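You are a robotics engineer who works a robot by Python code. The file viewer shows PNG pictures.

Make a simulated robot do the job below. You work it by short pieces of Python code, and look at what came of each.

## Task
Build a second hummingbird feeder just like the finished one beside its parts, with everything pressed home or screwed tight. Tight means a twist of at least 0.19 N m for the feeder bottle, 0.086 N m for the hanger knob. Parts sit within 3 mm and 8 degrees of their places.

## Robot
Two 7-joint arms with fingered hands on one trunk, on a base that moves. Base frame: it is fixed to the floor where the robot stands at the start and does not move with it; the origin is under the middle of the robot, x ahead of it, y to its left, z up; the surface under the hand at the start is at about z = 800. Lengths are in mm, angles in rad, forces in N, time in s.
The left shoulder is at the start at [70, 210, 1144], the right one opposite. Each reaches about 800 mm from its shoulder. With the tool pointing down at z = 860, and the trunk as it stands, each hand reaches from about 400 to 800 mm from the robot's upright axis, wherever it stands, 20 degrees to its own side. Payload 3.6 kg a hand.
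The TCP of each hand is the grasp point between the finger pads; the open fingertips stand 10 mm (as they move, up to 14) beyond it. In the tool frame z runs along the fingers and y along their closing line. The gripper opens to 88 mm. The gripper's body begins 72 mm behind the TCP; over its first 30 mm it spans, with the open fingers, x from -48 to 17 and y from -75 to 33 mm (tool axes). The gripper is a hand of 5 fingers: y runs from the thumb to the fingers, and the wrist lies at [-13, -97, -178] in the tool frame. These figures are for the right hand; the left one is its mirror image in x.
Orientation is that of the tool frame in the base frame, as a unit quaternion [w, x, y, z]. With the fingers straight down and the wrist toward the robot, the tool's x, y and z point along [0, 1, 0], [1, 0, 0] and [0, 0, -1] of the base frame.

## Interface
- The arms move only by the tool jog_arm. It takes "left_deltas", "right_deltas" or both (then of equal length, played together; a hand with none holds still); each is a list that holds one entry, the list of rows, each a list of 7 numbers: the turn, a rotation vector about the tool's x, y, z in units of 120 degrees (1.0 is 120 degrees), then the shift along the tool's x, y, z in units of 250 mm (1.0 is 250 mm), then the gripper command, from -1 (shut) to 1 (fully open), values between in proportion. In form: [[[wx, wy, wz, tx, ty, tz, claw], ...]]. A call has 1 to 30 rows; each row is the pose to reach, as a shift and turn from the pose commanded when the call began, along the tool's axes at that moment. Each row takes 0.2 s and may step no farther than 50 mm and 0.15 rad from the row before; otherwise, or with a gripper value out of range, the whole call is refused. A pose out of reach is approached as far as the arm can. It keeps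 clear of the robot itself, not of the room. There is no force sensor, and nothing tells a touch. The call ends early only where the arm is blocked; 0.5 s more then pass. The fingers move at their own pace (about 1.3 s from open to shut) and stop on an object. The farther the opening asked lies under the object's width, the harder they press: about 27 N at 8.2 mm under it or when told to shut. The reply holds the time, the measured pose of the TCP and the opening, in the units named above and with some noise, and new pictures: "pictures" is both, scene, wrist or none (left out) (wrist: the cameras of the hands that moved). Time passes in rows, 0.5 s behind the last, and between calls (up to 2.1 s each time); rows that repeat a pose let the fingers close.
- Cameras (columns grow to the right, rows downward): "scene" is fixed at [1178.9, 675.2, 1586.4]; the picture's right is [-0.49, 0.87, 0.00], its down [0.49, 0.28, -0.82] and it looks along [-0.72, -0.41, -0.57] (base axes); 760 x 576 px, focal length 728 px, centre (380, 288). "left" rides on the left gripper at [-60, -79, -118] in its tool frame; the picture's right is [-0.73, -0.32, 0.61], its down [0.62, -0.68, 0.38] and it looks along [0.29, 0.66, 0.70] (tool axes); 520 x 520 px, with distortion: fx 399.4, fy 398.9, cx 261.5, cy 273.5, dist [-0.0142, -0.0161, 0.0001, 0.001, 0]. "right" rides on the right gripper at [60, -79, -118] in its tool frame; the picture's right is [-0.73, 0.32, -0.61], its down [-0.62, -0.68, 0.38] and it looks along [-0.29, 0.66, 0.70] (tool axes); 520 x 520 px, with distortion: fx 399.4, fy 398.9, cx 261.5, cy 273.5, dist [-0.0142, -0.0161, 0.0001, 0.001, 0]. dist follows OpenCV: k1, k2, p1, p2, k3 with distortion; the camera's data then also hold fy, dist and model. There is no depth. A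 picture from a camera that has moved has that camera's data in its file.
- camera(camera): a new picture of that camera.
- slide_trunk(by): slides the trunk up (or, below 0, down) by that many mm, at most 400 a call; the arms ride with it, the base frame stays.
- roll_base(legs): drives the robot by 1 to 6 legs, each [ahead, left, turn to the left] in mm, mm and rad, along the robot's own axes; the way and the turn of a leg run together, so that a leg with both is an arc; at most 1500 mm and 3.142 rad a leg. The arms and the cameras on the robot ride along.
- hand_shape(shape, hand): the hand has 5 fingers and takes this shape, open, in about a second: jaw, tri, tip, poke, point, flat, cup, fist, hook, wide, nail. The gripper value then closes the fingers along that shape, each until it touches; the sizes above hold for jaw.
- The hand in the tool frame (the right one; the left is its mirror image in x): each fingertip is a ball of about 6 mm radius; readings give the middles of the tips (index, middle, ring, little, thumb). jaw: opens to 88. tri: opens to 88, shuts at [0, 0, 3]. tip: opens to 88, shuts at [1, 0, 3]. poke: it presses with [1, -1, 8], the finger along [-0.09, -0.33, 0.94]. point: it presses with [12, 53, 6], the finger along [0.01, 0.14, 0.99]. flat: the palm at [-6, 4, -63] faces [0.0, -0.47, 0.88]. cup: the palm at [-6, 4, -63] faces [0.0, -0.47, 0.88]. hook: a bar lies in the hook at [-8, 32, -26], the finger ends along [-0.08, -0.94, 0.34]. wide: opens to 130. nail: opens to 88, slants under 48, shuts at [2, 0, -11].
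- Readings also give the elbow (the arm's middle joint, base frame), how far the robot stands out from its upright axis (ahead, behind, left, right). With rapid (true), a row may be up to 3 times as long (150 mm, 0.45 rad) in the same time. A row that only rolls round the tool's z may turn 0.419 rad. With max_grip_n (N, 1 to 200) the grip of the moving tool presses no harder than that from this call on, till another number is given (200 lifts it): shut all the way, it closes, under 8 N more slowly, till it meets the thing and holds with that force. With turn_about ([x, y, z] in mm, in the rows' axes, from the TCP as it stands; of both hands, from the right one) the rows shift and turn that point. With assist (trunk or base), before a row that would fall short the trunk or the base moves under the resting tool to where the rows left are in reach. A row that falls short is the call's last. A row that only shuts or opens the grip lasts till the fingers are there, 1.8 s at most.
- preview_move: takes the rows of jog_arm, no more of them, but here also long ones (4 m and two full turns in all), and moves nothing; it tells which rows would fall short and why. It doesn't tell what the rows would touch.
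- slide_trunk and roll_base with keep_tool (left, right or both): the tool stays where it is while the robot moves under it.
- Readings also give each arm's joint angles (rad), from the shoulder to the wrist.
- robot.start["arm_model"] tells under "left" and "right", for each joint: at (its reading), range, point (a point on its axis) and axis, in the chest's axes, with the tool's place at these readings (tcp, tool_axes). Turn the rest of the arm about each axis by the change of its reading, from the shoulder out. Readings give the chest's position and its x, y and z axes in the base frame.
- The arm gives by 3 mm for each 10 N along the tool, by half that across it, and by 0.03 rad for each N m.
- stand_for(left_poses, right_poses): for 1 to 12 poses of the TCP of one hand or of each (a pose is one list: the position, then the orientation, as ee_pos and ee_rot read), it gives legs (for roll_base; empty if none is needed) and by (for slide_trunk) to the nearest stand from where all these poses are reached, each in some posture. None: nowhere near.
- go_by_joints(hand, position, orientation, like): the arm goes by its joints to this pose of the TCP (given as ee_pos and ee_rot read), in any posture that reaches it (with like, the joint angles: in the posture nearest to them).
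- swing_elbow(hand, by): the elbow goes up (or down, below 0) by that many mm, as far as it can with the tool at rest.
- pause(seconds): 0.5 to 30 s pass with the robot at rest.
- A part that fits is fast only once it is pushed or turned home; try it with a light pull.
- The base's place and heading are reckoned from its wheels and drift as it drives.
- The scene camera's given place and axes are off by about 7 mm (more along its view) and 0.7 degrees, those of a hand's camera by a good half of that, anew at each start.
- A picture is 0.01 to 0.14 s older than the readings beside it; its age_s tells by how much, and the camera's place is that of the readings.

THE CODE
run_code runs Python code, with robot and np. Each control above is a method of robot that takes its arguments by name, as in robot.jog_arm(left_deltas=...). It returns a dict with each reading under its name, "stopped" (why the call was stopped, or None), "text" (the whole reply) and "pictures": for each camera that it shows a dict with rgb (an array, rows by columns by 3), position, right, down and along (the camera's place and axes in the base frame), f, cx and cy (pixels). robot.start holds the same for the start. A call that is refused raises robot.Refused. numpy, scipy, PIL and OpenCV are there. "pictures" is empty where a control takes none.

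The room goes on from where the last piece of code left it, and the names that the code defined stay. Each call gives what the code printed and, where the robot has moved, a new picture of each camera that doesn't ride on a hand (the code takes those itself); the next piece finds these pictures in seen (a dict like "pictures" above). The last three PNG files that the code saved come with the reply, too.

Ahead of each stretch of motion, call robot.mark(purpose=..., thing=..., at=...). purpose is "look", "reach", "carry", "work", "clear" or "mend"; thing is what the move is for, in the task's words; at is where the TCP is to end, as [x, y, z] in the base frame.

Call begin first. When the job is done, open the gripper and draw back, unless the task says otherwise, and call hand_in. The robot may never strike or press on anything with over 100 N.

Request:
begin()

```text
The code runs in /workdir/runs/start0.
clock: 0.0
left_ee_pos: [383.9, 418.0, 1072.1]
left_ee_rot: [0.0, 0.707, 0.707, -0.002]
left_grip_width: 87.8
left_shape: jaw
left_fingertips: [[-5.6, 48.4, 1.8], [8.9, 50.2, 2.6], [23.4, 49.9, 0.7], [35.8, 47.8, -15.9], [0.2, -50.1, 1.8]]
left_joint angles: [-1.059, 1.353, 1.531, 2.192, 1.494, -1.412, 0.408]
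left_elbow: [36.7, 514.5, 1126.1]
right_ee_pos: [542.3, -3.1, 1092.3]
right_ee_rot: [0.0, 0.707, 0.708, 0.0]
right_grip_width: 87.8
right_shape: jaw
right_fingertips: [[5.1, 47.9, 3.1], [-8.5, 50.0, 2.8], [-23.1, 50.1, 0.3], [-36.1, 48.2, -16.4], [0.0, -48.9, 1.3]]
right_joint angles: [1.99, 0.363, -1.682, 1.702, 1.332, -1.412, 1.372]
right_elbow: [341.0, -292.6, 1261.1]
trunk travel left (down, up): [-679.0, 261.0]
robot x, y, heading: [1.0, 1.5, -0.003]
stands out: [605.0, 267.0, 579.0, 351.0]
chest position: [3.4, 1.3, 1143.6]
chest axes: [[1.0, 0.0, -0.0022], [0.0, 1.0, -0.0014], [0.0022, 0.0014, 1.0]]
at 0 s; pictures: scene
```

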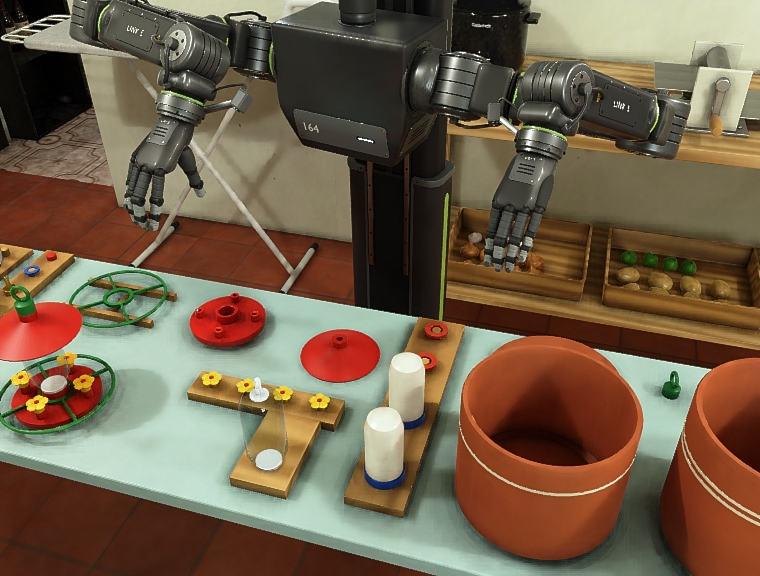

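```python
import numpy as np, cv2
from PIL import Image
print(robot.start.keys())
print(robot.start["arm_model"])
pics={}
for c in ["scene","left","right"]:
    r=robot.camera(camera=c)
    p=r["pictures"][c]; pics[c]=p
    print(c,{k:v for k,v in p.items() if k!='rgb'})
    Image.fromarray(p['rgb']).save(f"{c}0.png")
im=Image.fromarray(pics['scene']['rgb'])
im.crop((0,220,380,520)).resize((1520,1200),Image.LANCZOS).save("z1.png")
Image.fromarray(np.hstack([pics['left']['rgb'],pics['right']['rgb']])).resize((2080,1040),Image.LANCZOS).save("z2.png")
im.crop((280,280,760,560)).resize((1440,840),Image.LANCZOS).save("z3.png")
```

```text
dict_keys(['stopped', 'text', 'clock', 'left_ee_pos', 'left_ee_rot', 'left_grip_width', 'left_shape', 'left_fingertips', 'left_joint angles', 'left_elbow', 'right_ee_pos', 'right_ee_rot', 'right_grip_width', 'right_shape', 'right_fingertips', 'right_joint angles', 'right_elbow', 'trunk travel left (down, up)', 'robot x, y, heading', 'stands out', 'chest position', 'chest axes', 'pictures', 'arm_model'])
{'left': {'at': [-1.05976, 1.35193, 1.53013, 2.19266, 1.4933, -1.41284, 0.40806], 'range': [[-1.15192, 2.96706], [-0.40143, 2.56563], [-2.56563, 2.56563], [0.03491, 2.51327], [-2.86234, 2.86234], [-1.41372, 1.41372], [-3.00197, 3.00197]], 'point': [[67.5, 140.7, 0.5], [67.5, 208.7, 0.6], [50.1, 298.5, -9.1], [34.8, 514.5, -18.8], [121.2, 504.6, 25.6], [283.0, 426.8, 109.1], [316.3, 426.9, 65.3]], 'axis': [[0.0, -1.0, -0.0014], [0.4909, 0.0012, -0.8712], [0.1892, -0.9763, 0.1052], [0.4559, -0.0076, -0.89], [-0.8171, 0.3929, -0.4219], [-0.3165, -0.9174, -0.2413], [-0.6044, -0.001, 0.7967]], 'slides': [False, False, False, False, False, False, False], 'tcp': [380.5, 414.4, -68.4], 'tool_axes': [[0.0004, 1.0, 0.0016], [1.0, -0.0004, 0.0033], [0.0033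, 0.0016, -1.0]]}, 'right': {'at': [1.99037, 0.36233, -1.68197, 1.70205, 1.33221, -1.41145, 1.37113], 'range': [[-1.15192, 2.96706], [-0.40143, 2.56563], [-2.56563, 2.56563], [0.03491, 2.51327], [-2.86234, 2.86234], [-1.41372, 1.41372], [-3.00197, 3.00197]], 'point': [[67.5, -144.0, 0.1], [67.5, -211.9, 0.0], [146.0, -244.6, 35.2], [339.9, -293.8, 118.6], [389.4, -210.3, 129.2], [439.3, -18.6, 127.9], [472.6, -18.6, 84.1]], 'axis': [[0.0, -1.0, -0.0014], [0.4094, 0.0013, -0.9124], [0.8531, -0.355, 0.3823], [-0.3709, 0.1025, 0.923], [0.252, 0.9677, -0.0062], [0.7808, -0.1995, 0.592], [0.6044, 0.0015, -0.7967]], 'slides': [False, False, False, False, False, False, False], 'tcp': [536.8, -5.7, -49.5], 'tool_axes': [[0.0, 1.0, 0.0019], [1.0, 0.0, 0.0032], [0.0032, 0.0019, -1.0]]}}
scene {'position': array([1178.9,  675.2, 1586.4]), 'right': array([-0.4933,  0.8699,  0.    ]), 'down': array([ 0.4947,  0.2805, -0.8226]), 'along': array([-0.7155, -0.4057, -0.5687]), 'f': 728.3, 'cx': 380.0, 'cy': 288.0, 'age_s': 0.092}
left {'position': array([ 306.3,  358.2, 1189.1]), 'right': array([-0.3246, -0.7271, -0.605 ]), 'down': array([-0.6804,  0.6237, -0.3846]), 'along': array([ 0.657 ,  0.2867, -0.6972]), 'f': 399.4, 'cx': 261.5, 'cy': 273.5, 'fy': 398.9, 'dist': array([-0.0142, -0.0161,  0.0001,  0.001 ,  0.    ]), 'model': 'radial', 'age_s': 0.033}
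right {'position': array([ 462.4,   58.4, 1209.3]), 'right': array([ 0.3231, -0.7255,  0.6077]), 'down': array([-0.6818, -0.6238, -0.3821]), 'along': array([ 0.6562, -0.2909, -0.6961]), 'f': 399.4, 'cx': 261.5, 'cy': 273.5, 'fy': 398.9, 'dist': array([-0.0142, -0.0161,  0.0001,  0.001 ,  0.    ]), 'model': 'radial', 'age_s': 0.035}
at 0 s; pictures: right0.png, z1.png, z3.png
```

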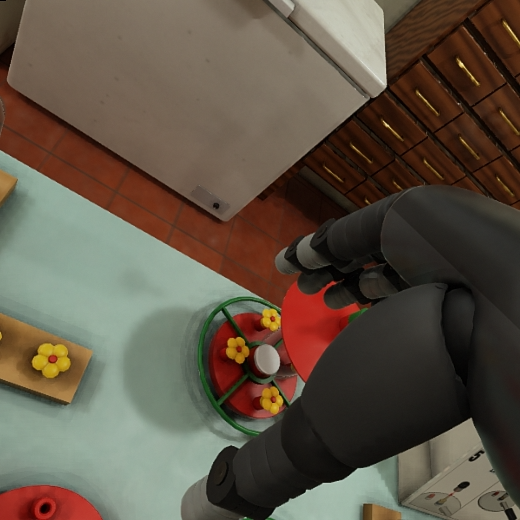

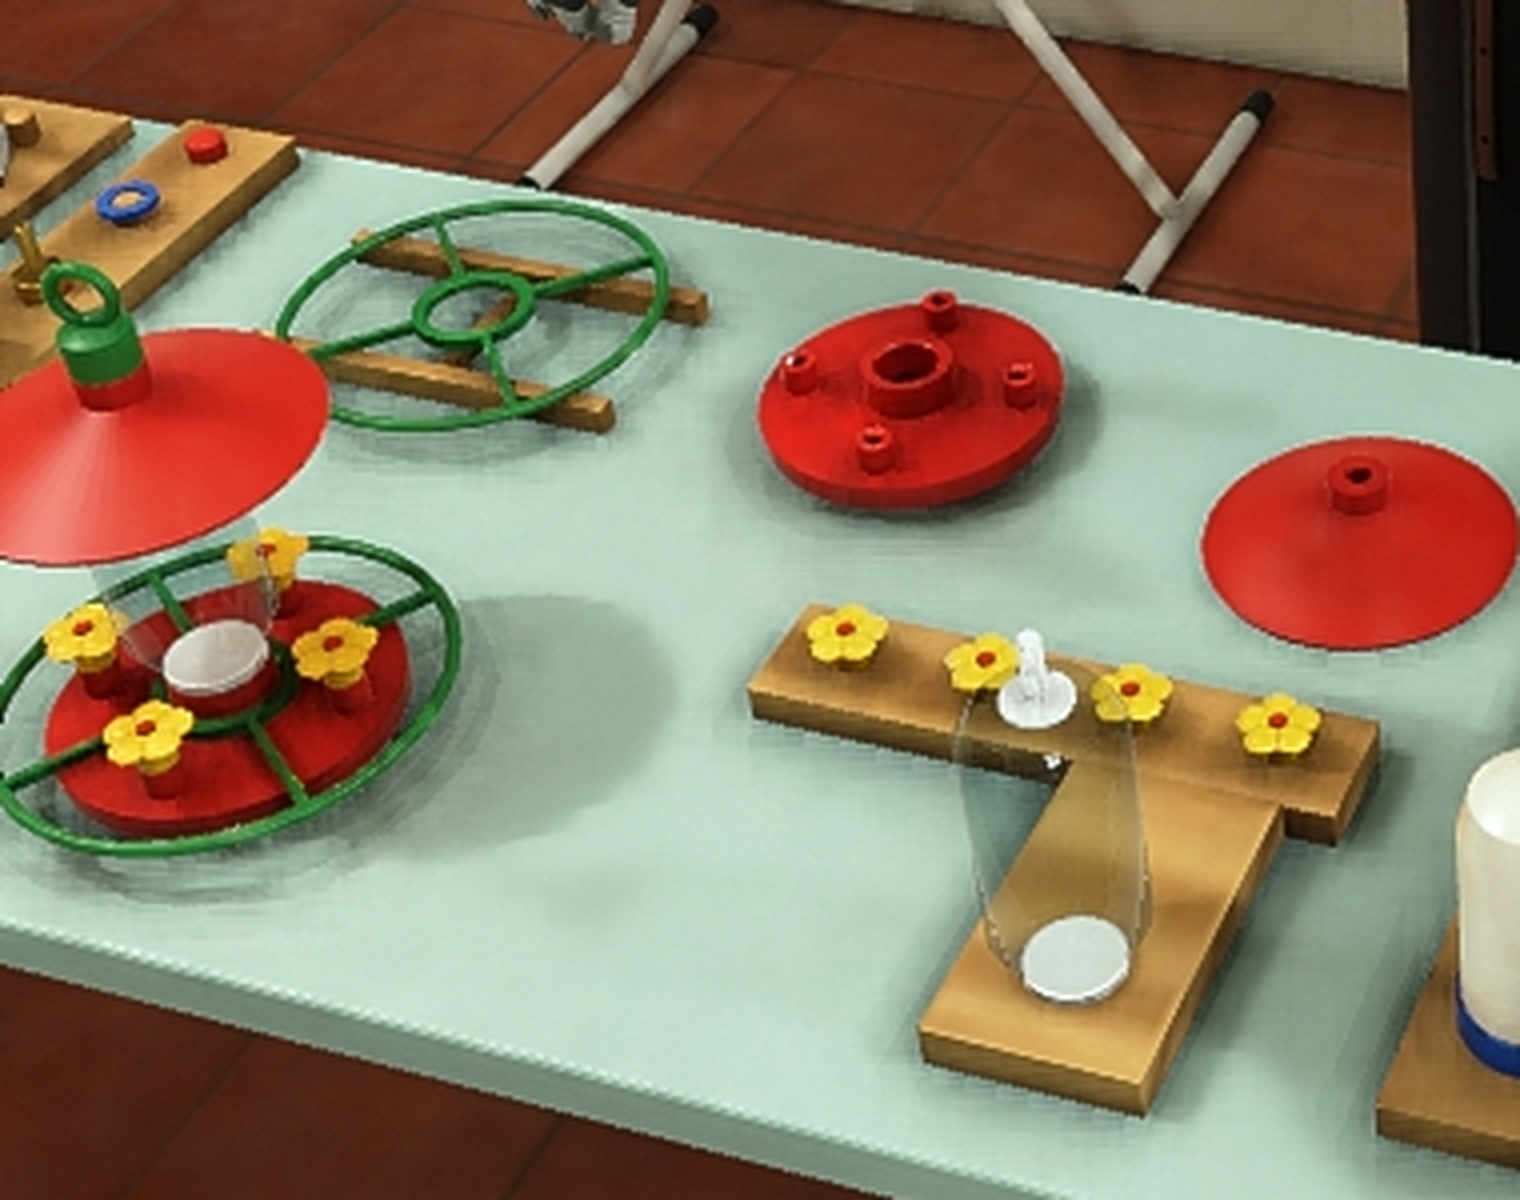

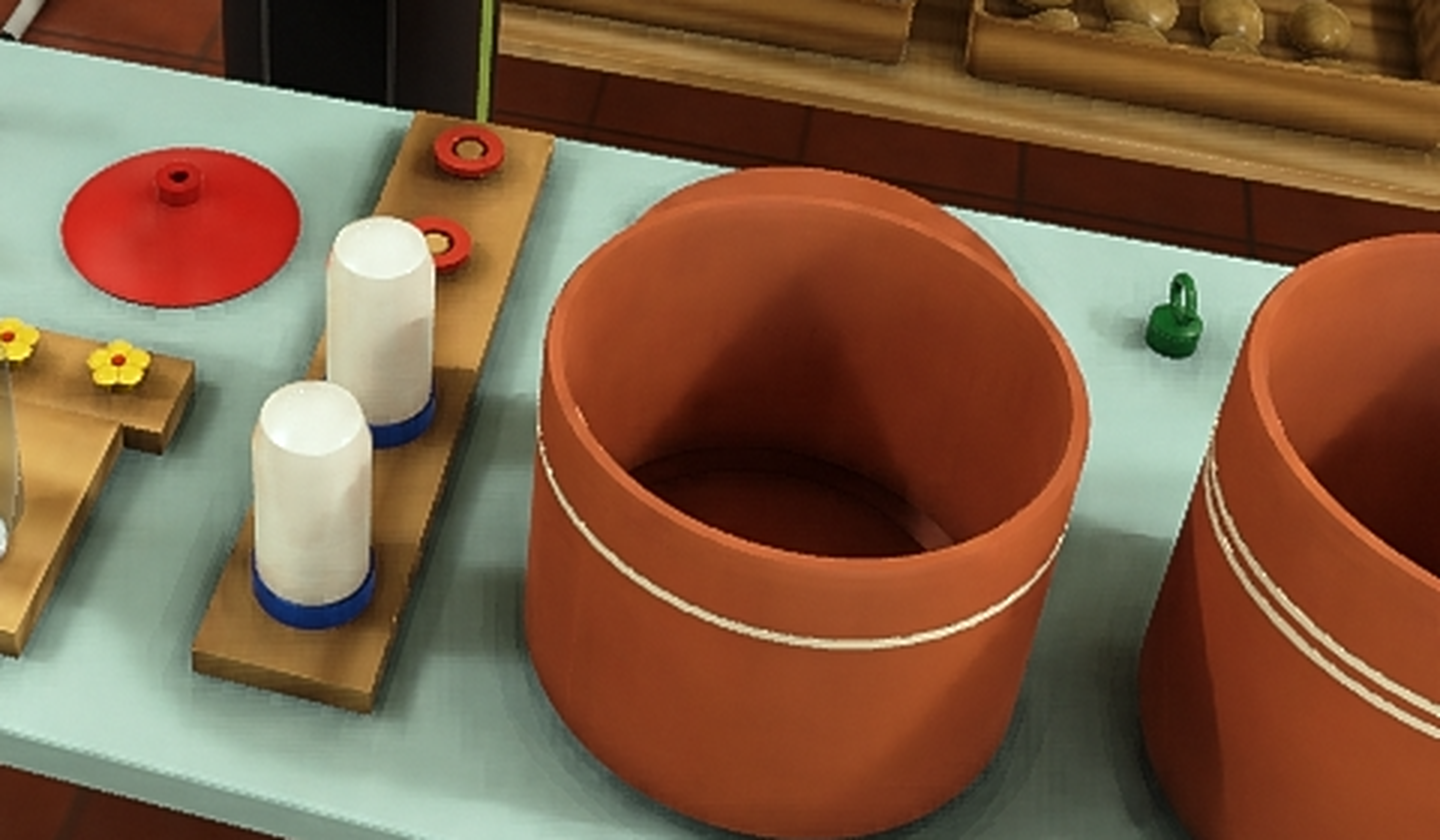

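View /workdir/runs/start0/z2.png

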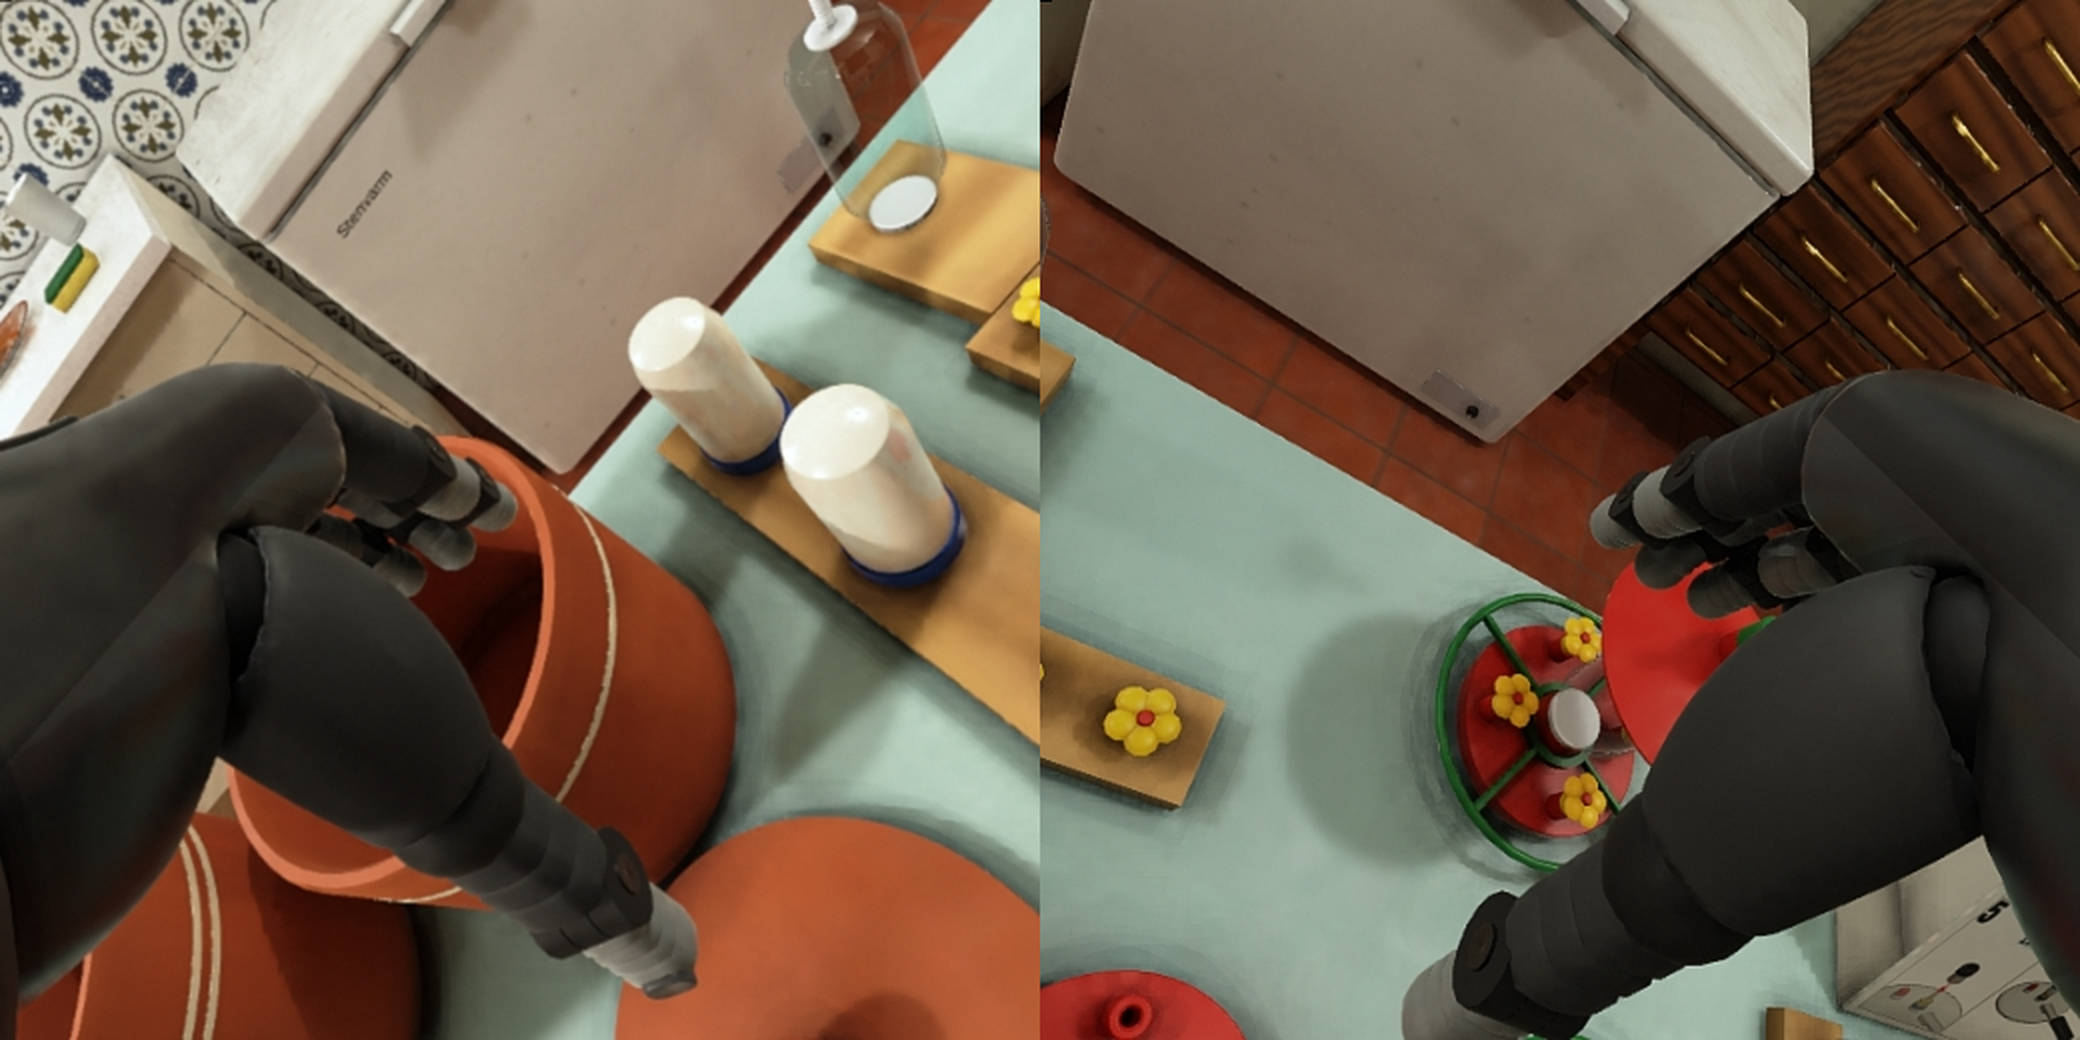

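```python
from scipy.spatial.transform import Rotation as Rot
from scipy.optimize import least_squares
np.set_printoptions(precision=1,suppress=True,linewidth=160)
def Kof(p): return np.array([[p['f'],0,p['cx']],[0,p.get('fy',p['f']),p['cy']],[0,0,1.]])
def Rof(p):
    R=np.array([p['right'],p['down'],p['along']],float)
    u,s,vt=np.linalg.svd(R); return u@vt
def ray(p,uv):
    x=cv2.undistortPoints(np.array(uv,float).reshape(-1,1,2),Kof(p),np.array(p.get('dist',np.zeros(5)),float)).reshape(-1,2)
    d=np.c_[x,np.ones(len(x))]@Rof(p)
    d/=np.linalg.norm(d,axis=1)[:,None]
    return d[0] if np.ndim(uv)==1 else d
def onz(p,uv,z):
    d=ray(p,uv); o=np.array(p['position'])
    if d.ndim==1: return o+d*(z-o[2])/d[2]
    return o+d*((z-o[2])/d[:,2])[:,None]
def proj(p,X):
    X=np.array(X,float); one=X.ndim==1
    c=(X.reshape(-1,3)-p['position'])@Rof(p).T
    x=c[:,0]/c[:,2]; y=c[:,1]/c[:,2]
    k=p.get('dist',np.zeros(5)); r2=x*x+y*y
    f=1+k[0]*r2+k[1]*r2*r2
    xd=x*f+2*k[2]*x*y+k[3]*(r2+2*x*x); yd=y*f+k[2]*(r2+2*y*y)+2*k[3]*x*y
    uv=np.c_[p['f']*xd+p['cx'],p.get('fy',p['f'])*yd+p['cy']]
    return uv[0] if one else uv
def tri(obs):
    A=np.zeros((3,3));b=np.zeros(3)
    for p,uv in obs:
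        d=ray(p,uv);M=np.eye(3)-np.outer(d,d);A+=M;b+=M@p['position']
    X=np.linalg.solve(A,b)
    return X,[np.round(proj(p,X)-uv,1) for p,uv in obs]
S,L,R_=pics['scene'],pics['left'],pics['right']
def z1(x,y): return (x/4-.5,220+y/4-.5)
def z3(x,y): return (280+x/3-.5,280+y/3-.5)
def zl(x,y): return (x/2-.5,y/2-.5)
def zr(x,y): return ((x-1040)/2-.5,y/2-.5)
print('flower1',tri([(S,z1(846,629)),(R_,zr(1146,718))]))
print('fin flower a',tri([(S,z1(333,644)),(R_,zr(1517,700))]))
print('fin flower b',tri([(S,z1(146,729)),(R_,zr(1586,637))]))
print('fin flower c',tri([(S,z1(267,552)),(R_,zr(1587,800))]))
print('fin neck',tri([(S,z1(216,655)),(R_,zr(1575,719))]))
print('port',tri([(S,z1(874,437)),(R_,zr(1130,1013))]))
print('bottle neck',tri([(S,z1(1076,957)),(L,zl(903,202))]))
print('bottle top',tri([(S,z1(1036,698)),(L,zl(830,27))]))
print('board corner',tri([(S,z1(1143,1083)),(L,zl(811,243))]))
print('board corner',tri([(S,z1(919,1031)),(L,zl(897,141))]))
print('board corner',tri([(S,z1(749,686)),(R_,zr(1226,703))]))
for n,uv,z in [('hub',z1(906,362),840),('ring',z1(473,309),820),('roof',z1(1358,474),840),('knob',z3(1173,338),805),('fl1',z1(846,629),845),('fl2',z1(985,659),845),('fl3',z1(1130,689),845),('fl4',z1(1278,720),845),
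  ('edge near',z1(300,150),800),('edge near',z3(1290,266),800),('edge far',z1(0,922),800),('edge far',z1(1020,1180),800),('pot',z3(815,375),1000)]:
    print(n,onz(S,uv,z))
```

```text
flower1 (array([577.4,  41.8, 843.9]), [array([2.1, 0.2]), array([ 4.2, -0.3])])
fin flower a (array([ 688.6, -107.2,  855. ]), [array([2.5, 1.3]), array([ 3.6, -0. ])])
fin flower b (array([ 753.9, -131.4,  855. ]), [array([1.9, 1.1]), array([2.4, 0. ])])
fin flower c (array([ 664.2, -171.4,  854.9]), [array([2.1, 1.3]), array([3.3, 0. ])])
fin neck (array([ 708.4, -151.1,  845.4]), [array([2.3, 1.3]), array([3.2, 0. ])])
port (array([485.7, -18.8, 851.1]), [array([2.6, 0.2]), array([ 6.3, -1.3])])
bottle neck (array([659. , 208.7, 829.9]), [array([1.8, 1.3]), array([ 1.5, -2.7])])
bottle top (array([660.1, 207.6, 947.7]), [array([2.6, 2.4]), array([ 2.2, -5.5])])
board corner (array([687.7, 254.9, 824.4]), [array([0.7, 0.5]), array([ 0.5, -0.9])])
board corner (array([706.9, 178.8, 823.5]), [array([1.9, 1.4]), array([ 1.4, -2.8])])
board corner (array([607.6,  17.2, 827.4]), [array([2.1, 0.3]), array([ 3.7, -0.2])])
hub [429.1 -55.7 840. ]
ring [ 474.2 -272.7  820. ]
roof [398.3 155.3 840. ]
knob [220.8 654.  805. ]
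fl1 [579.5  39.7 845. ]
fl2 [566.8  96.2 845. ]
fl3 [553.4 153.3 845. ]
fl4 [540.1 210.2 845. ]
edge near [ 398.4 -477.9  800. ]
edge near [124.1 697.5 800. ]
edge far [ 815.  -159.5  800. ]
edge far [724.3 228.5 800. ]
pot [ 548.9  544.2 1000. ]
at 0 s; pictures: none, as the robot has not moved
```

```python
def avgpic(c,n=8):
    ps=[robot.camera(camera=c)["pictures"][c] for i in range(n)]
    p=dict(ps[-1]); p['rgb']=np.clip(np.mean([q['rgb'].astype(float) for q in ps],0)+.5,0,255).astype(np.uint8)
    for k in ['position','right','down','along']: p[k]=np.mean([q[k] for q in ps],0)
    return p
S=avgpic('scene',12); L=avgpic('left'); R_=avgpic('right')
S0,L0,R0=S,L,R_
from PIL import ImageDraw
def zoom(p,box,s,name=None,grid=True,pts=None,gamma=1.0,lines=None):
    a=p['rgb']
    if gamma!=1: a=(255*(a/255.)**gamma).astype(np.uint8)
    box=[int(b) for b in box]
    im=Image.fromarray(a).crop(box).resize(((box[2]-box[0])*s,(box[3]-box[1])*s),Image.BICUBIC)
    d=ImageDraw.Draw(im)
    f=lambda u,v:((u-box[0]+.5)*s,(v-box[1]+.5)*s)
    if grid:
        st=10 if s>=5 else 20
        for u in range(-(-box[0]//st)*st,box[2],st):
            x=f(u,0)[0]; d.line([x,0,x,8],fill=(255,255,0)); d.text((x+2,8),str(u),fill=(255,255,0))
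        for v in range(-(-box[1]//st)*st,box[3],st):
            y=f(0,v)[1]; d.line([0,y,8,y],fill=(255,255,0)); d.text((10,y-5),str(v),fill=(255,255,0))
    if pts is not None:
        for u,v in np.reshape(pts,(-1,2)):
            x,y=f(u,v); d.ellipse([x-1.5,y-1.5,x+1.5,y+1.5],fill=(0,255,255))
    if lines is not None:
        for l in lines: d.line([f(u,v) for u,v in l],fill=(0,255,255),width=1)
    if name: im.save(name)
    return im
zoom(S,(0,275,130,440),8,'a.png')
zoom(R_,(185,280,330,445),8,'b.png')
zoom(S,(60,255,280,360),7,'c.png')
```

```text
at 0 s; pictures: a.png, b.png, c.png
```

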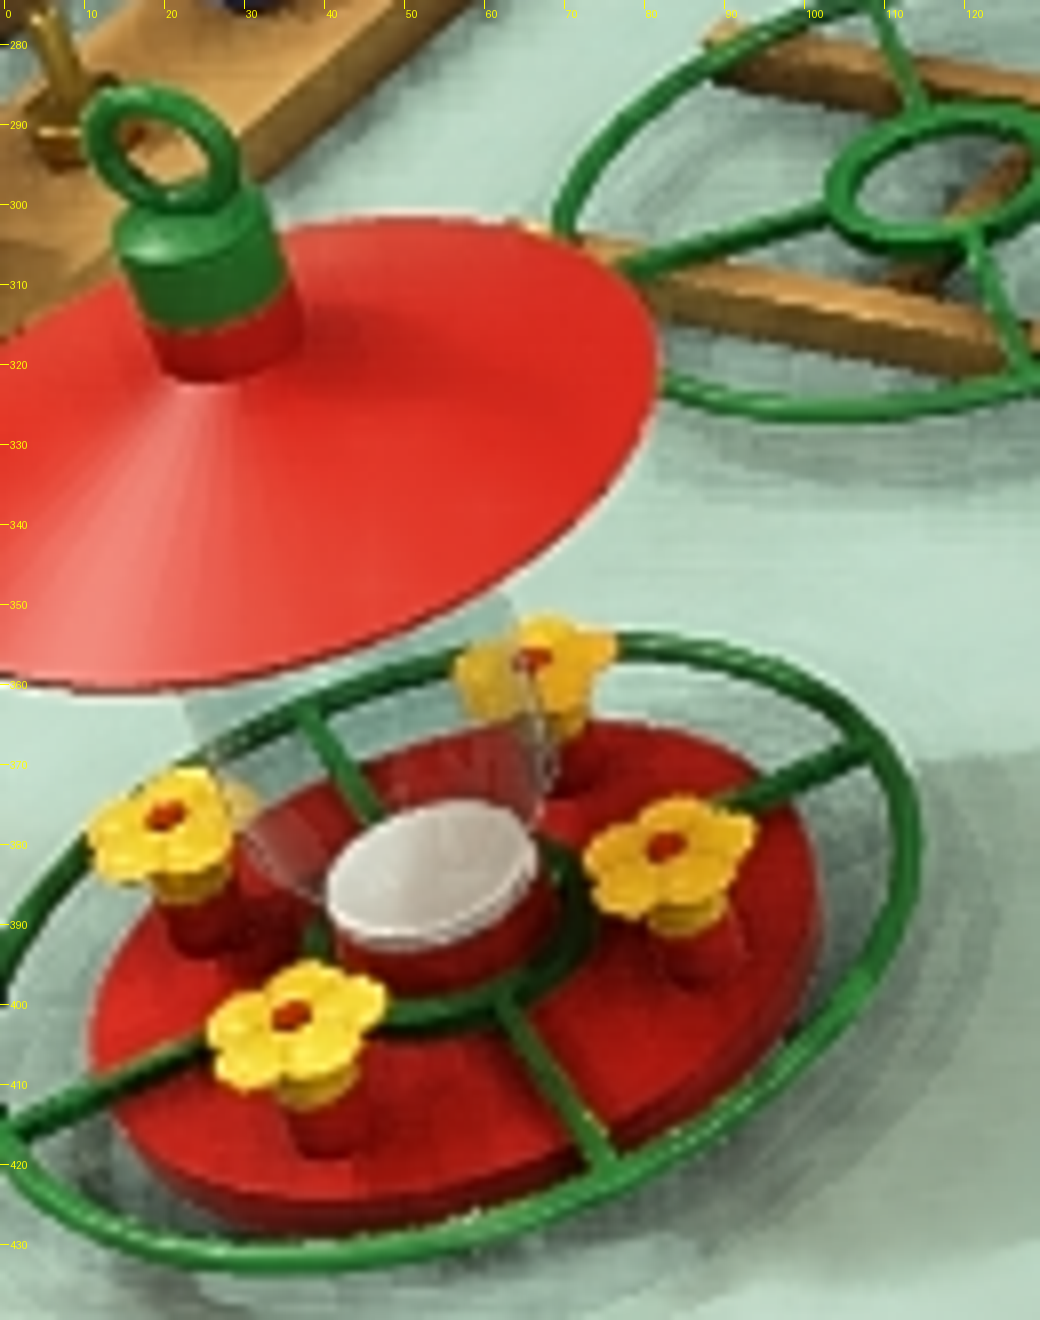

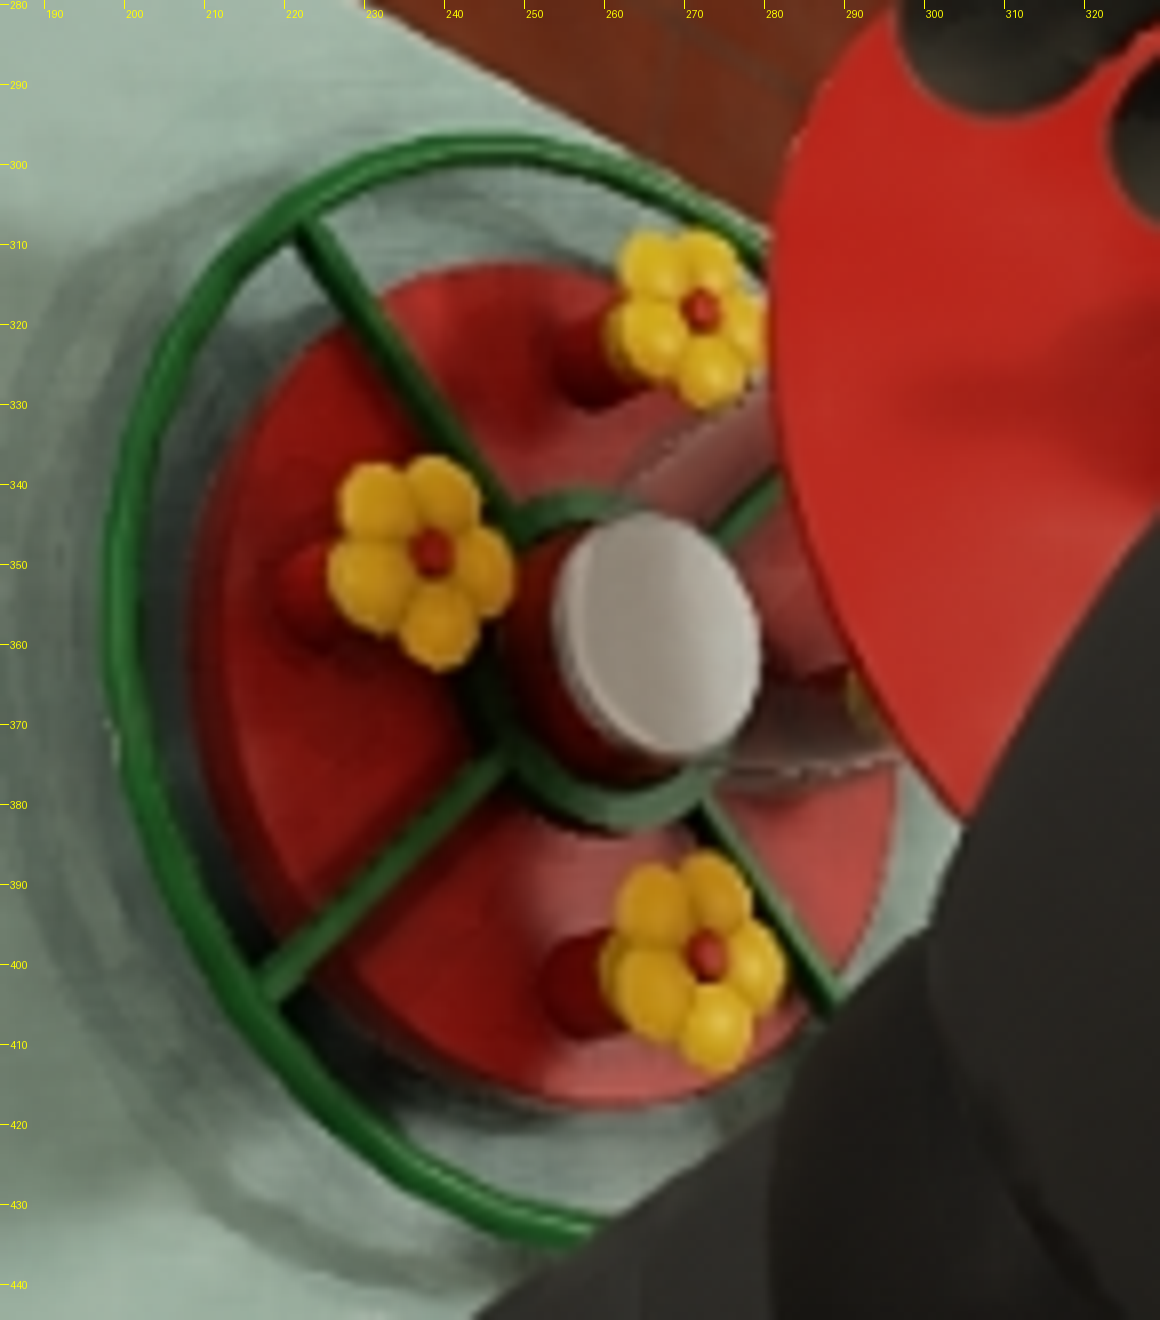

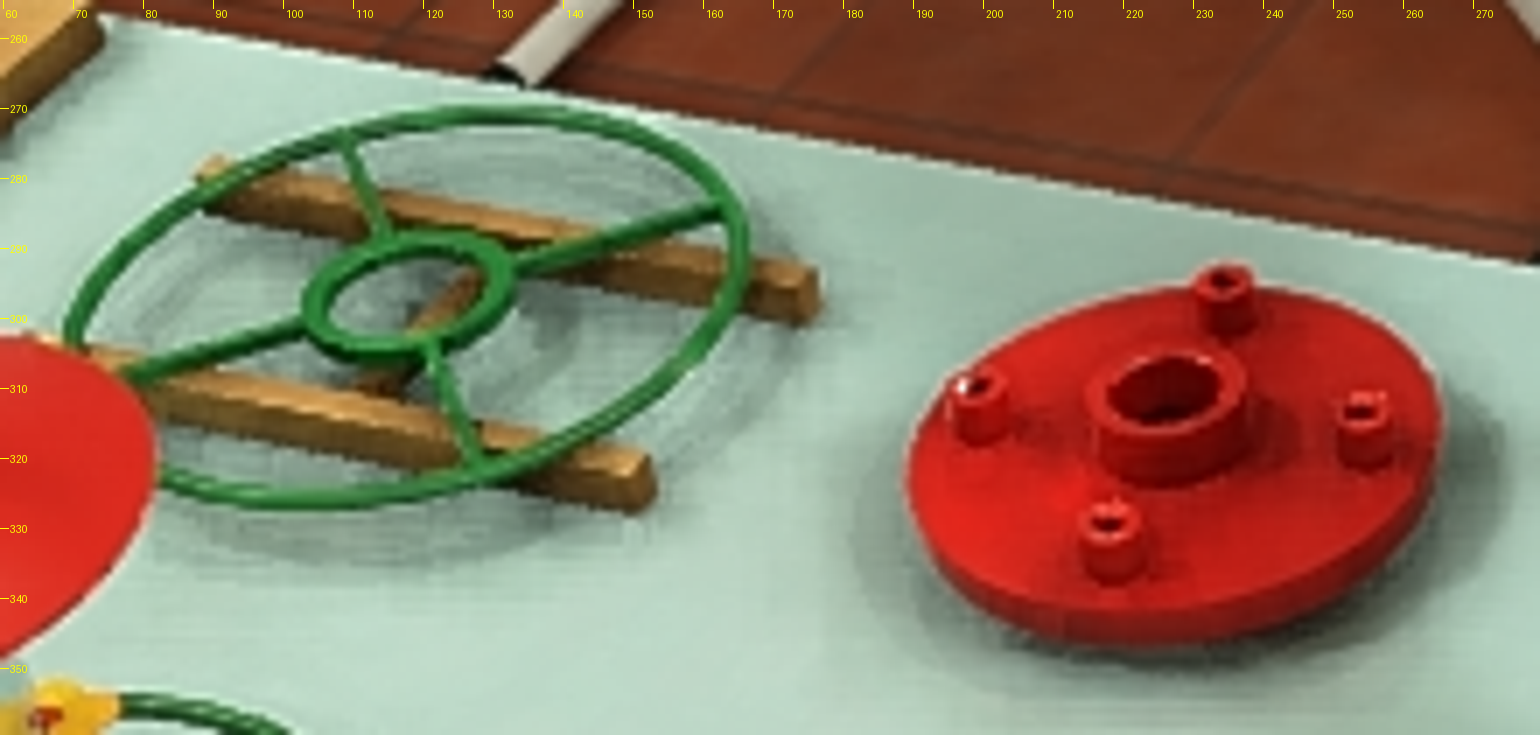

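```python
zoom(S,(180,360,350,505),8,'a.png')
zoom(L,(380,0,520,170),7,'b.png')
im1=zoom(S,(295,320,385,390),9); im2=zoom(S,(645,355,705,415),10); im3=zoom(R_,(0,300,110,420),6)
W=Image.new('RGB',(1500,1400)); W.paste(im1,(0,0)); W.paste(im2,(820,0)); W.paste(im3,(0,650)); W.paste(zoom(R_,(0,470,110,520),7),(700,650)); W.save('c.png')
```

```text
at 0 s; pictures: a.png, b.png, c.png
```

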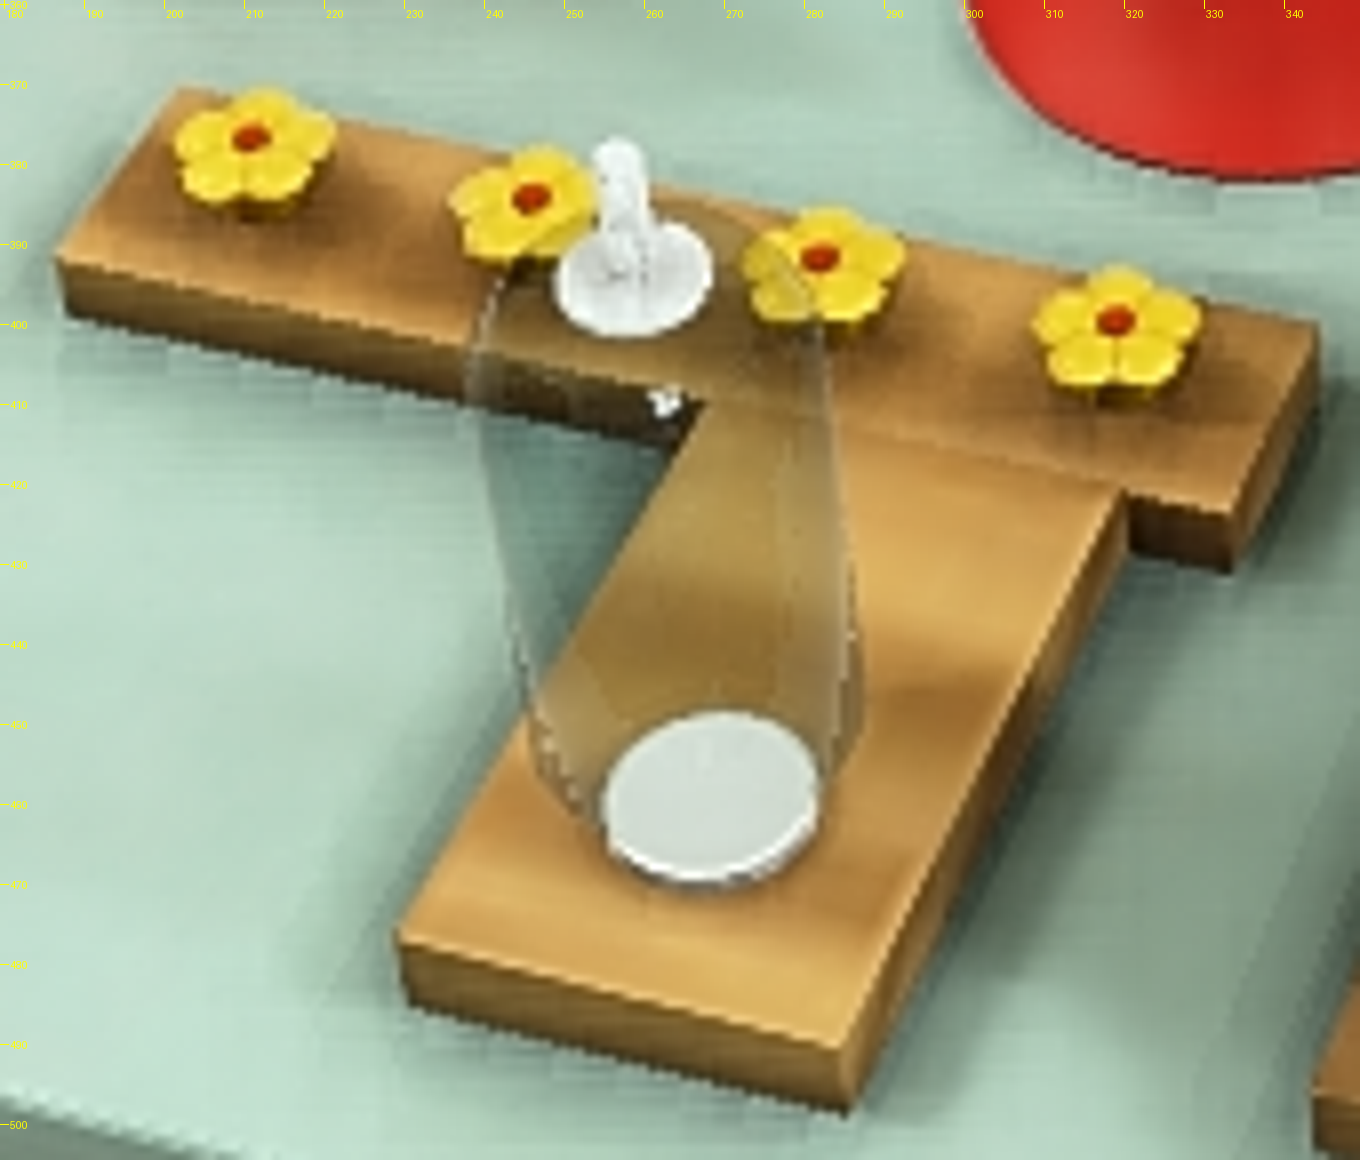

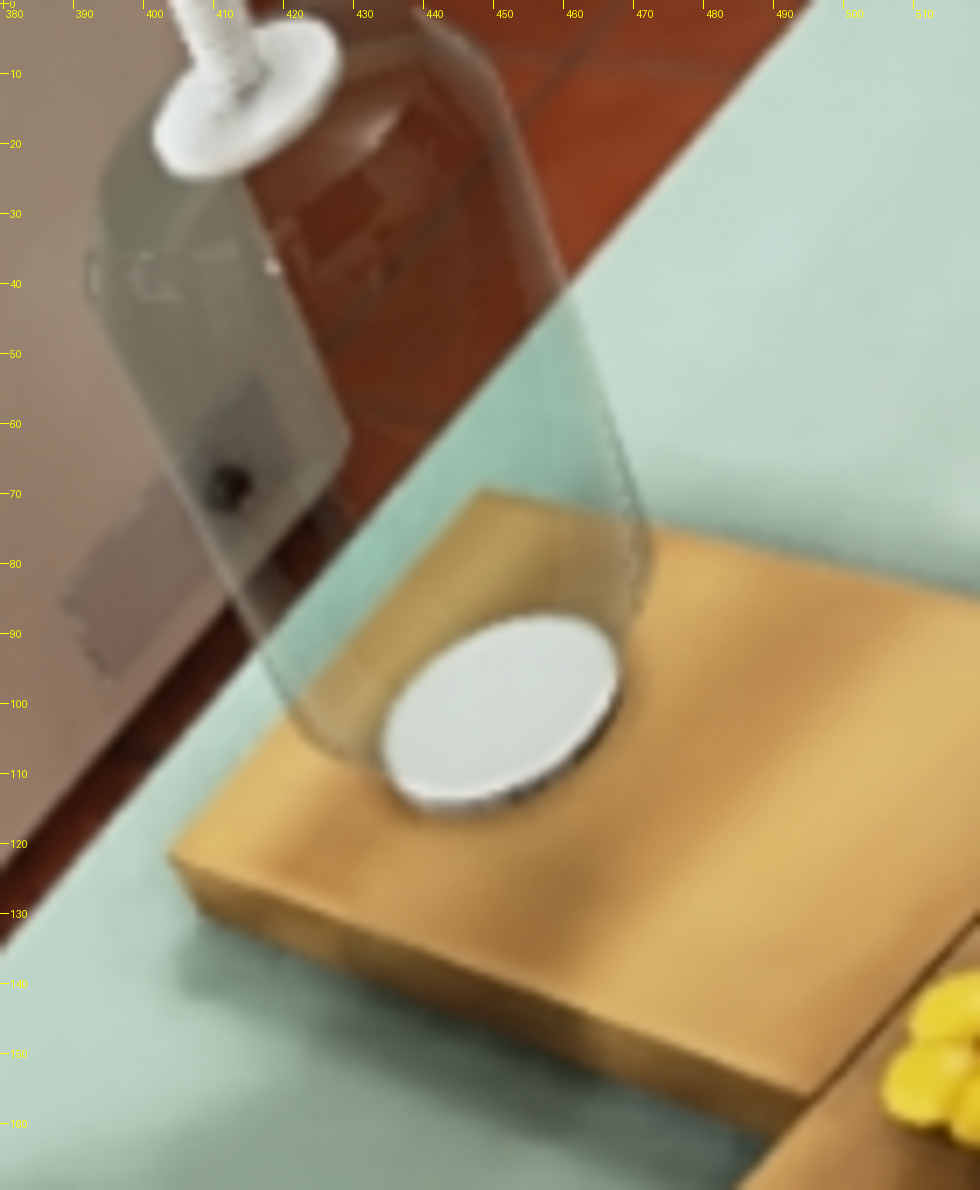

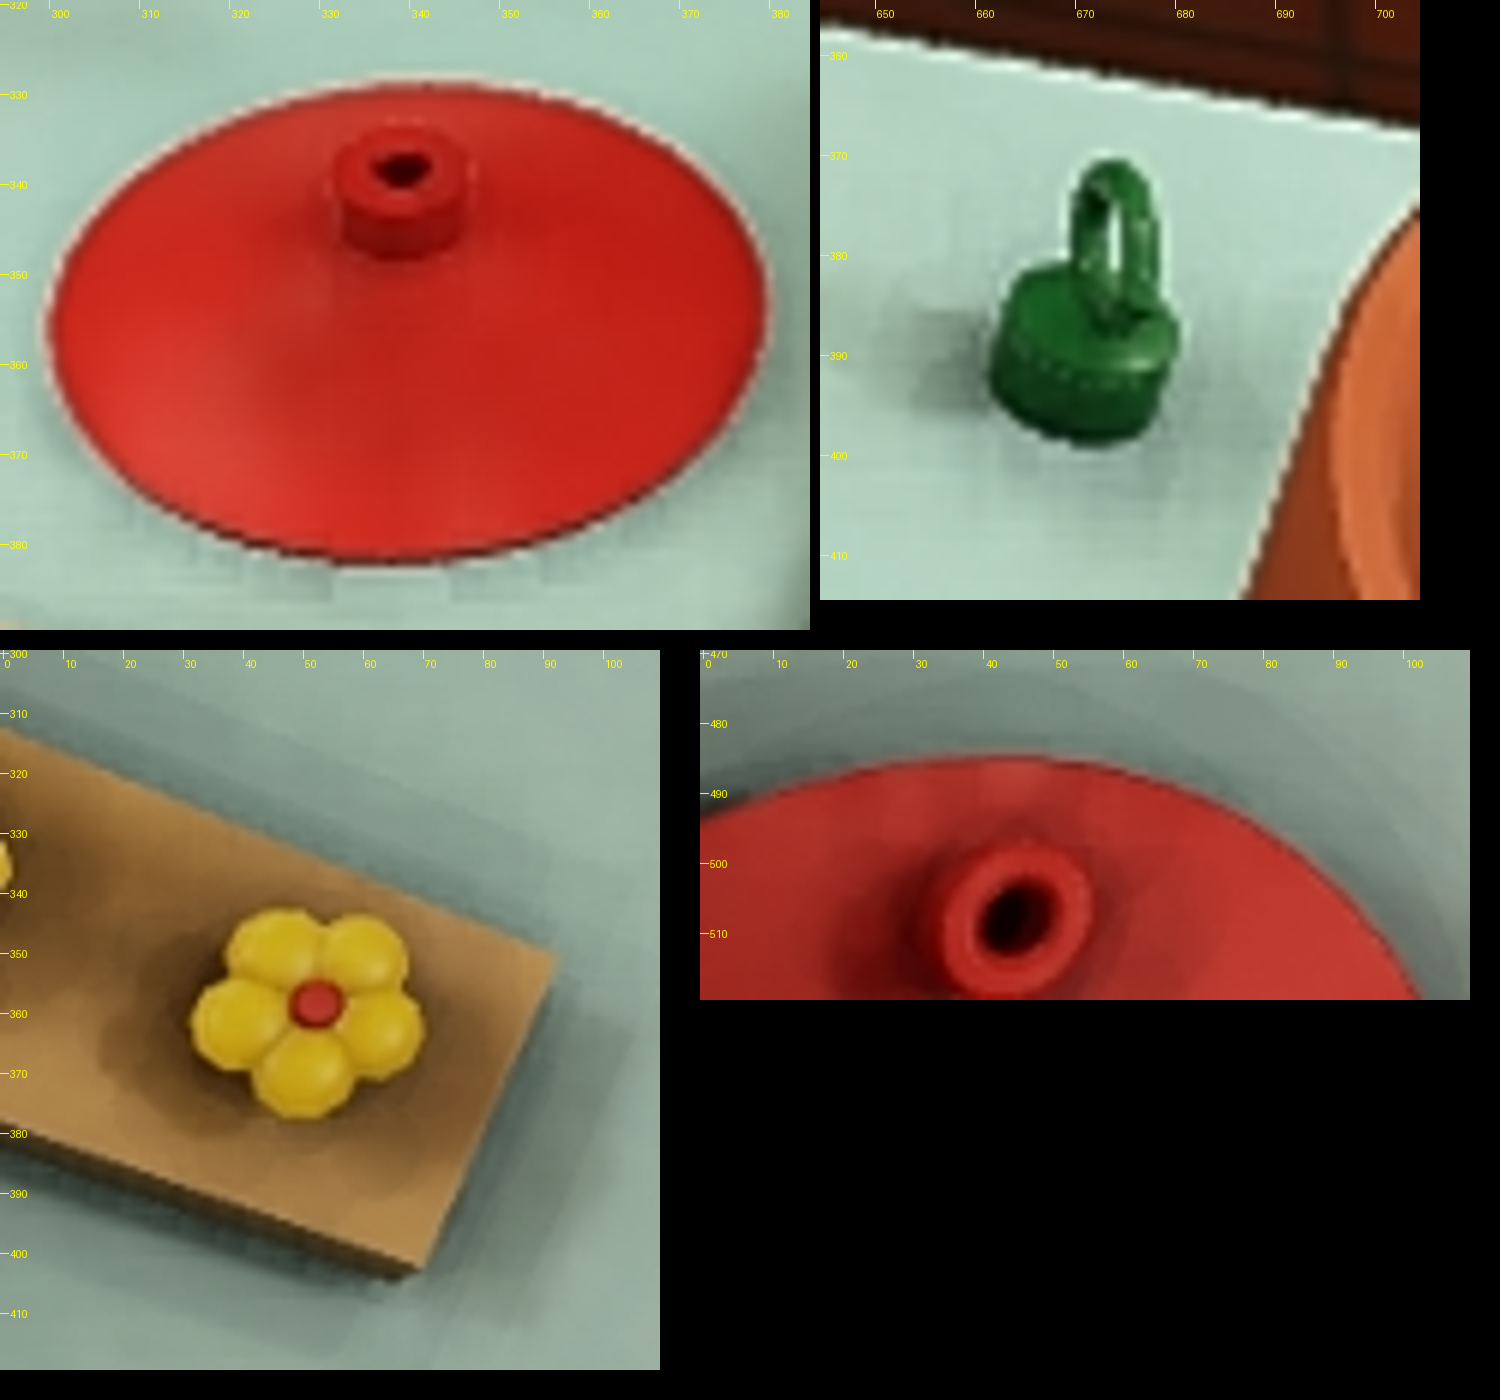

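```python
AM=robot.start['arm_model']
def q2R(q): return Rot.from_quat([q[1],q[2],q[3],q[0]]).as_matrix()
def R2q(R):
    q=Rot.from_matrix(R).as_quat(); return [q[3],q[0],q[1],q[2]]
def Rz(a): return Rot.from_rotvec([0,0,a]).as_matrix()
RD=np.array([[0,1,0],[1,0,0],[0,0,-1.]]).T
def down(yaw_deg,tilt=0,side=0):
    return Rz(np.radians(yaw_deg))@RD@Rot.from_rotvec([np.radians(tilt),0,0]).as_matrix()@Rot.from_rotvec([0,np.radians(side),0]).as_matrix()
def rod(a,t):
    K=np.array([[0,-a[2],a[1]],[a[2],0,-a[0]],[-a[1],a[0],0]]); return np.eye(3)+np.sin(t)*K+(1-np.cos(t))*K@K
def fk(h,q,full=False):
    m=AM[h]; R=np.eye(3); t=np.zeros(3); P=[];A=[]
    for i in range(7):
        a=np.array(m['axis'][i]);a/=np.linalg.norm(a);p=np.array(m['point'][i])
        P.append(R@p+t);A.append(R@a)
        Ri=rod(a,q[i]-m['at'][i]); t=R@(p-Ri@p)+t; R=R@Ri
    X=R@np.array(m['tcp'])+t; RR=R@np.array(m['tool_axes']).T
    return (X,RR,np.array(P),np.array(A)) if full else (X,RR)
def ik(h,X,R,chest,q0,it=60,mar=0.03):
    lo,hi=np.array(AM[h]['range']).T; lo=lo+mar; hi=hi-mar; q=np.clip(np.array(q0,float),lo,hi); mid=(lo+hi)/2
    for k in range(it):
        x,r,P,A=fk(h,q,True)
        e=np.r_[(X-chest-x)/300,Rot.from_matrix(R@r.T).as_rotvec()]
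        if np.linalg.norm(e)<1e-3: break
        J=np.vstack([np.cross(A,x-P).T/300,A.T])
        w=np.ones(7)
        for _ in range(3):
            Jw=J*w; dq=w*(Jw.T@np.linalg.solve(Jw@Jw.T+1e-3*np.eye(6),e))
            bad=((q+dq>hi)&(q>hi-1e-3))|((q+dq<lo)&(q<lo+1e-3))
            if not bad.any(): break
            w[bad]=0
        dq*=min(1,0.4/np.abs(dq).max()) if np.abs(dq).max()>0 else 1
        q=np.clip(q+dq,lo,hi)
    return q,np.linalg.norm(e)
st=robot.start
chest0=np.array(st['chest position'])
for h in ['right','left']:
  for X in [(429,-56,900),(429,-56,990),(520,-56,900),(520,-56,990)]:
    for dz in [0,120,240]:
        ch=chest0+[0,0,dz]; X=np.array(X,float)
        y0=30 if h=='right' else -40
        q,e=ik(h,X,down(y0),ch,st[h+'_joint angles'],200)
        out=[]
        for s in (-1,1):
            qq=q;y=y0
            while abs(y-y0)<200:
                q2,e2=ik(h,X,down(y+s*10),ch,qq)
                if e2>3e-3: break
                qq=q2;y+=s*10
            out.append(y)
        print(h,X,dz,round(e,3),out,np.round(fk(h,q,True)[2][3]+ch))
rs=[robot.camera(camera='right') for i in range(6)]
for r in rs: print(r['right_ee_pos'],r['right_ee_rot'],r['pictures']['right']['position'],list(r['pictures']['right']['along']),r['clock'],r['right_fingertips'][0])
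```

```text
right [429. -56. 900.] 0 0.0 [-100, 190] [ 318. -394. 1162.]
right [429. -56. 900.] 120 0.0 [-70, 230] [ 329. -372. 1216.]
right [429. -56. 900.] 240 0.001 [-70, 230] [ 324. -340. 1264.]
right [429. -56. 990.] 0 0.0 [-100, 160] [ 305. -402. 1205.]
right [429. -56. 990.] 120 0.0 [-90, 200] [ 322. -389. 1267.]
right [429. -56. 990.] 240 0.0 [-70, 230] [ 330. -365. 1319.]
right [520. -56. 900.] 0 0.001 [-80, 140] [ 332. -374. 1158.]
right [520. -56. 900.] 120 0.0 [-90, 140] [ 341. -351. 1219.]
right [520. -56. 900.] 240 0.0 [-90, 120] [ 338. -312. 1268.]
right [520. -56. 990.] 0 0.0 [-80, 130] [ 322. -381. 1197.]
right [520. -56. 990.] 120 0.0 [-90, 140] [ 335. -370. 1264.]
right [520. -56. 990.] 240 0.0 [-90, 140] [ 342. -343. 1322.]
left [429. -56. 900.] 0 0.298 [-40, -40] [ 317.  365. 1245.]
left [429. -56. 900.] 120 0.514 [-40, -40] [ 317.  370. 1358.]
left [429. -56. 900.] 240 0.807 [-40, -40] [ 316.  373. 1475.]
left [429. -56. 990.] 0 0.197 [-40, -40] [ 316.  362. 1252.]
left [429. -56. 990.] 120 0.345 [-40, -40] [ 317.  366. 1363.]
left [429. -56. 990.] 240 0.579 [-40, -40] [ 317.  371. 1477.]
left [520. -56. 900.] 0 0.366 [-40, -40] [ 317.  365. 1244.]
left [520. -56. 900.] 120 0.577 [-40, -40] [ 317.  369. 1359.]
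left [520. -56. 900.] 240 0.866 [-40, -40] [ 316.  373. 1475.]
left [520. -56. 990.] 0 0.267 [-40, -40] [ 317.  363. 1250.]
left [520. -56. 990.] 120 0.411 [-40, -40] [ 317.  366. 1363.]
left [520. -56. 990.] 240 0.664 [-40, -40] [ 317.  369. 1479.]
Traceback (most recent call last):
  File "code5", line 54, in <module>
    for r in rs: print(r['right_ee_pos'],r['right_ee_rot'],r['pictures']['right']['position'],list(r['pictures']['right']['along']),r['clock'],r['right_fingertips'][0])
                       ~^^^^^^^^^^^^^^^^
KeyError: 'right_ee_pos'
at 0 s; pictures: none, as the robot has not moved
```

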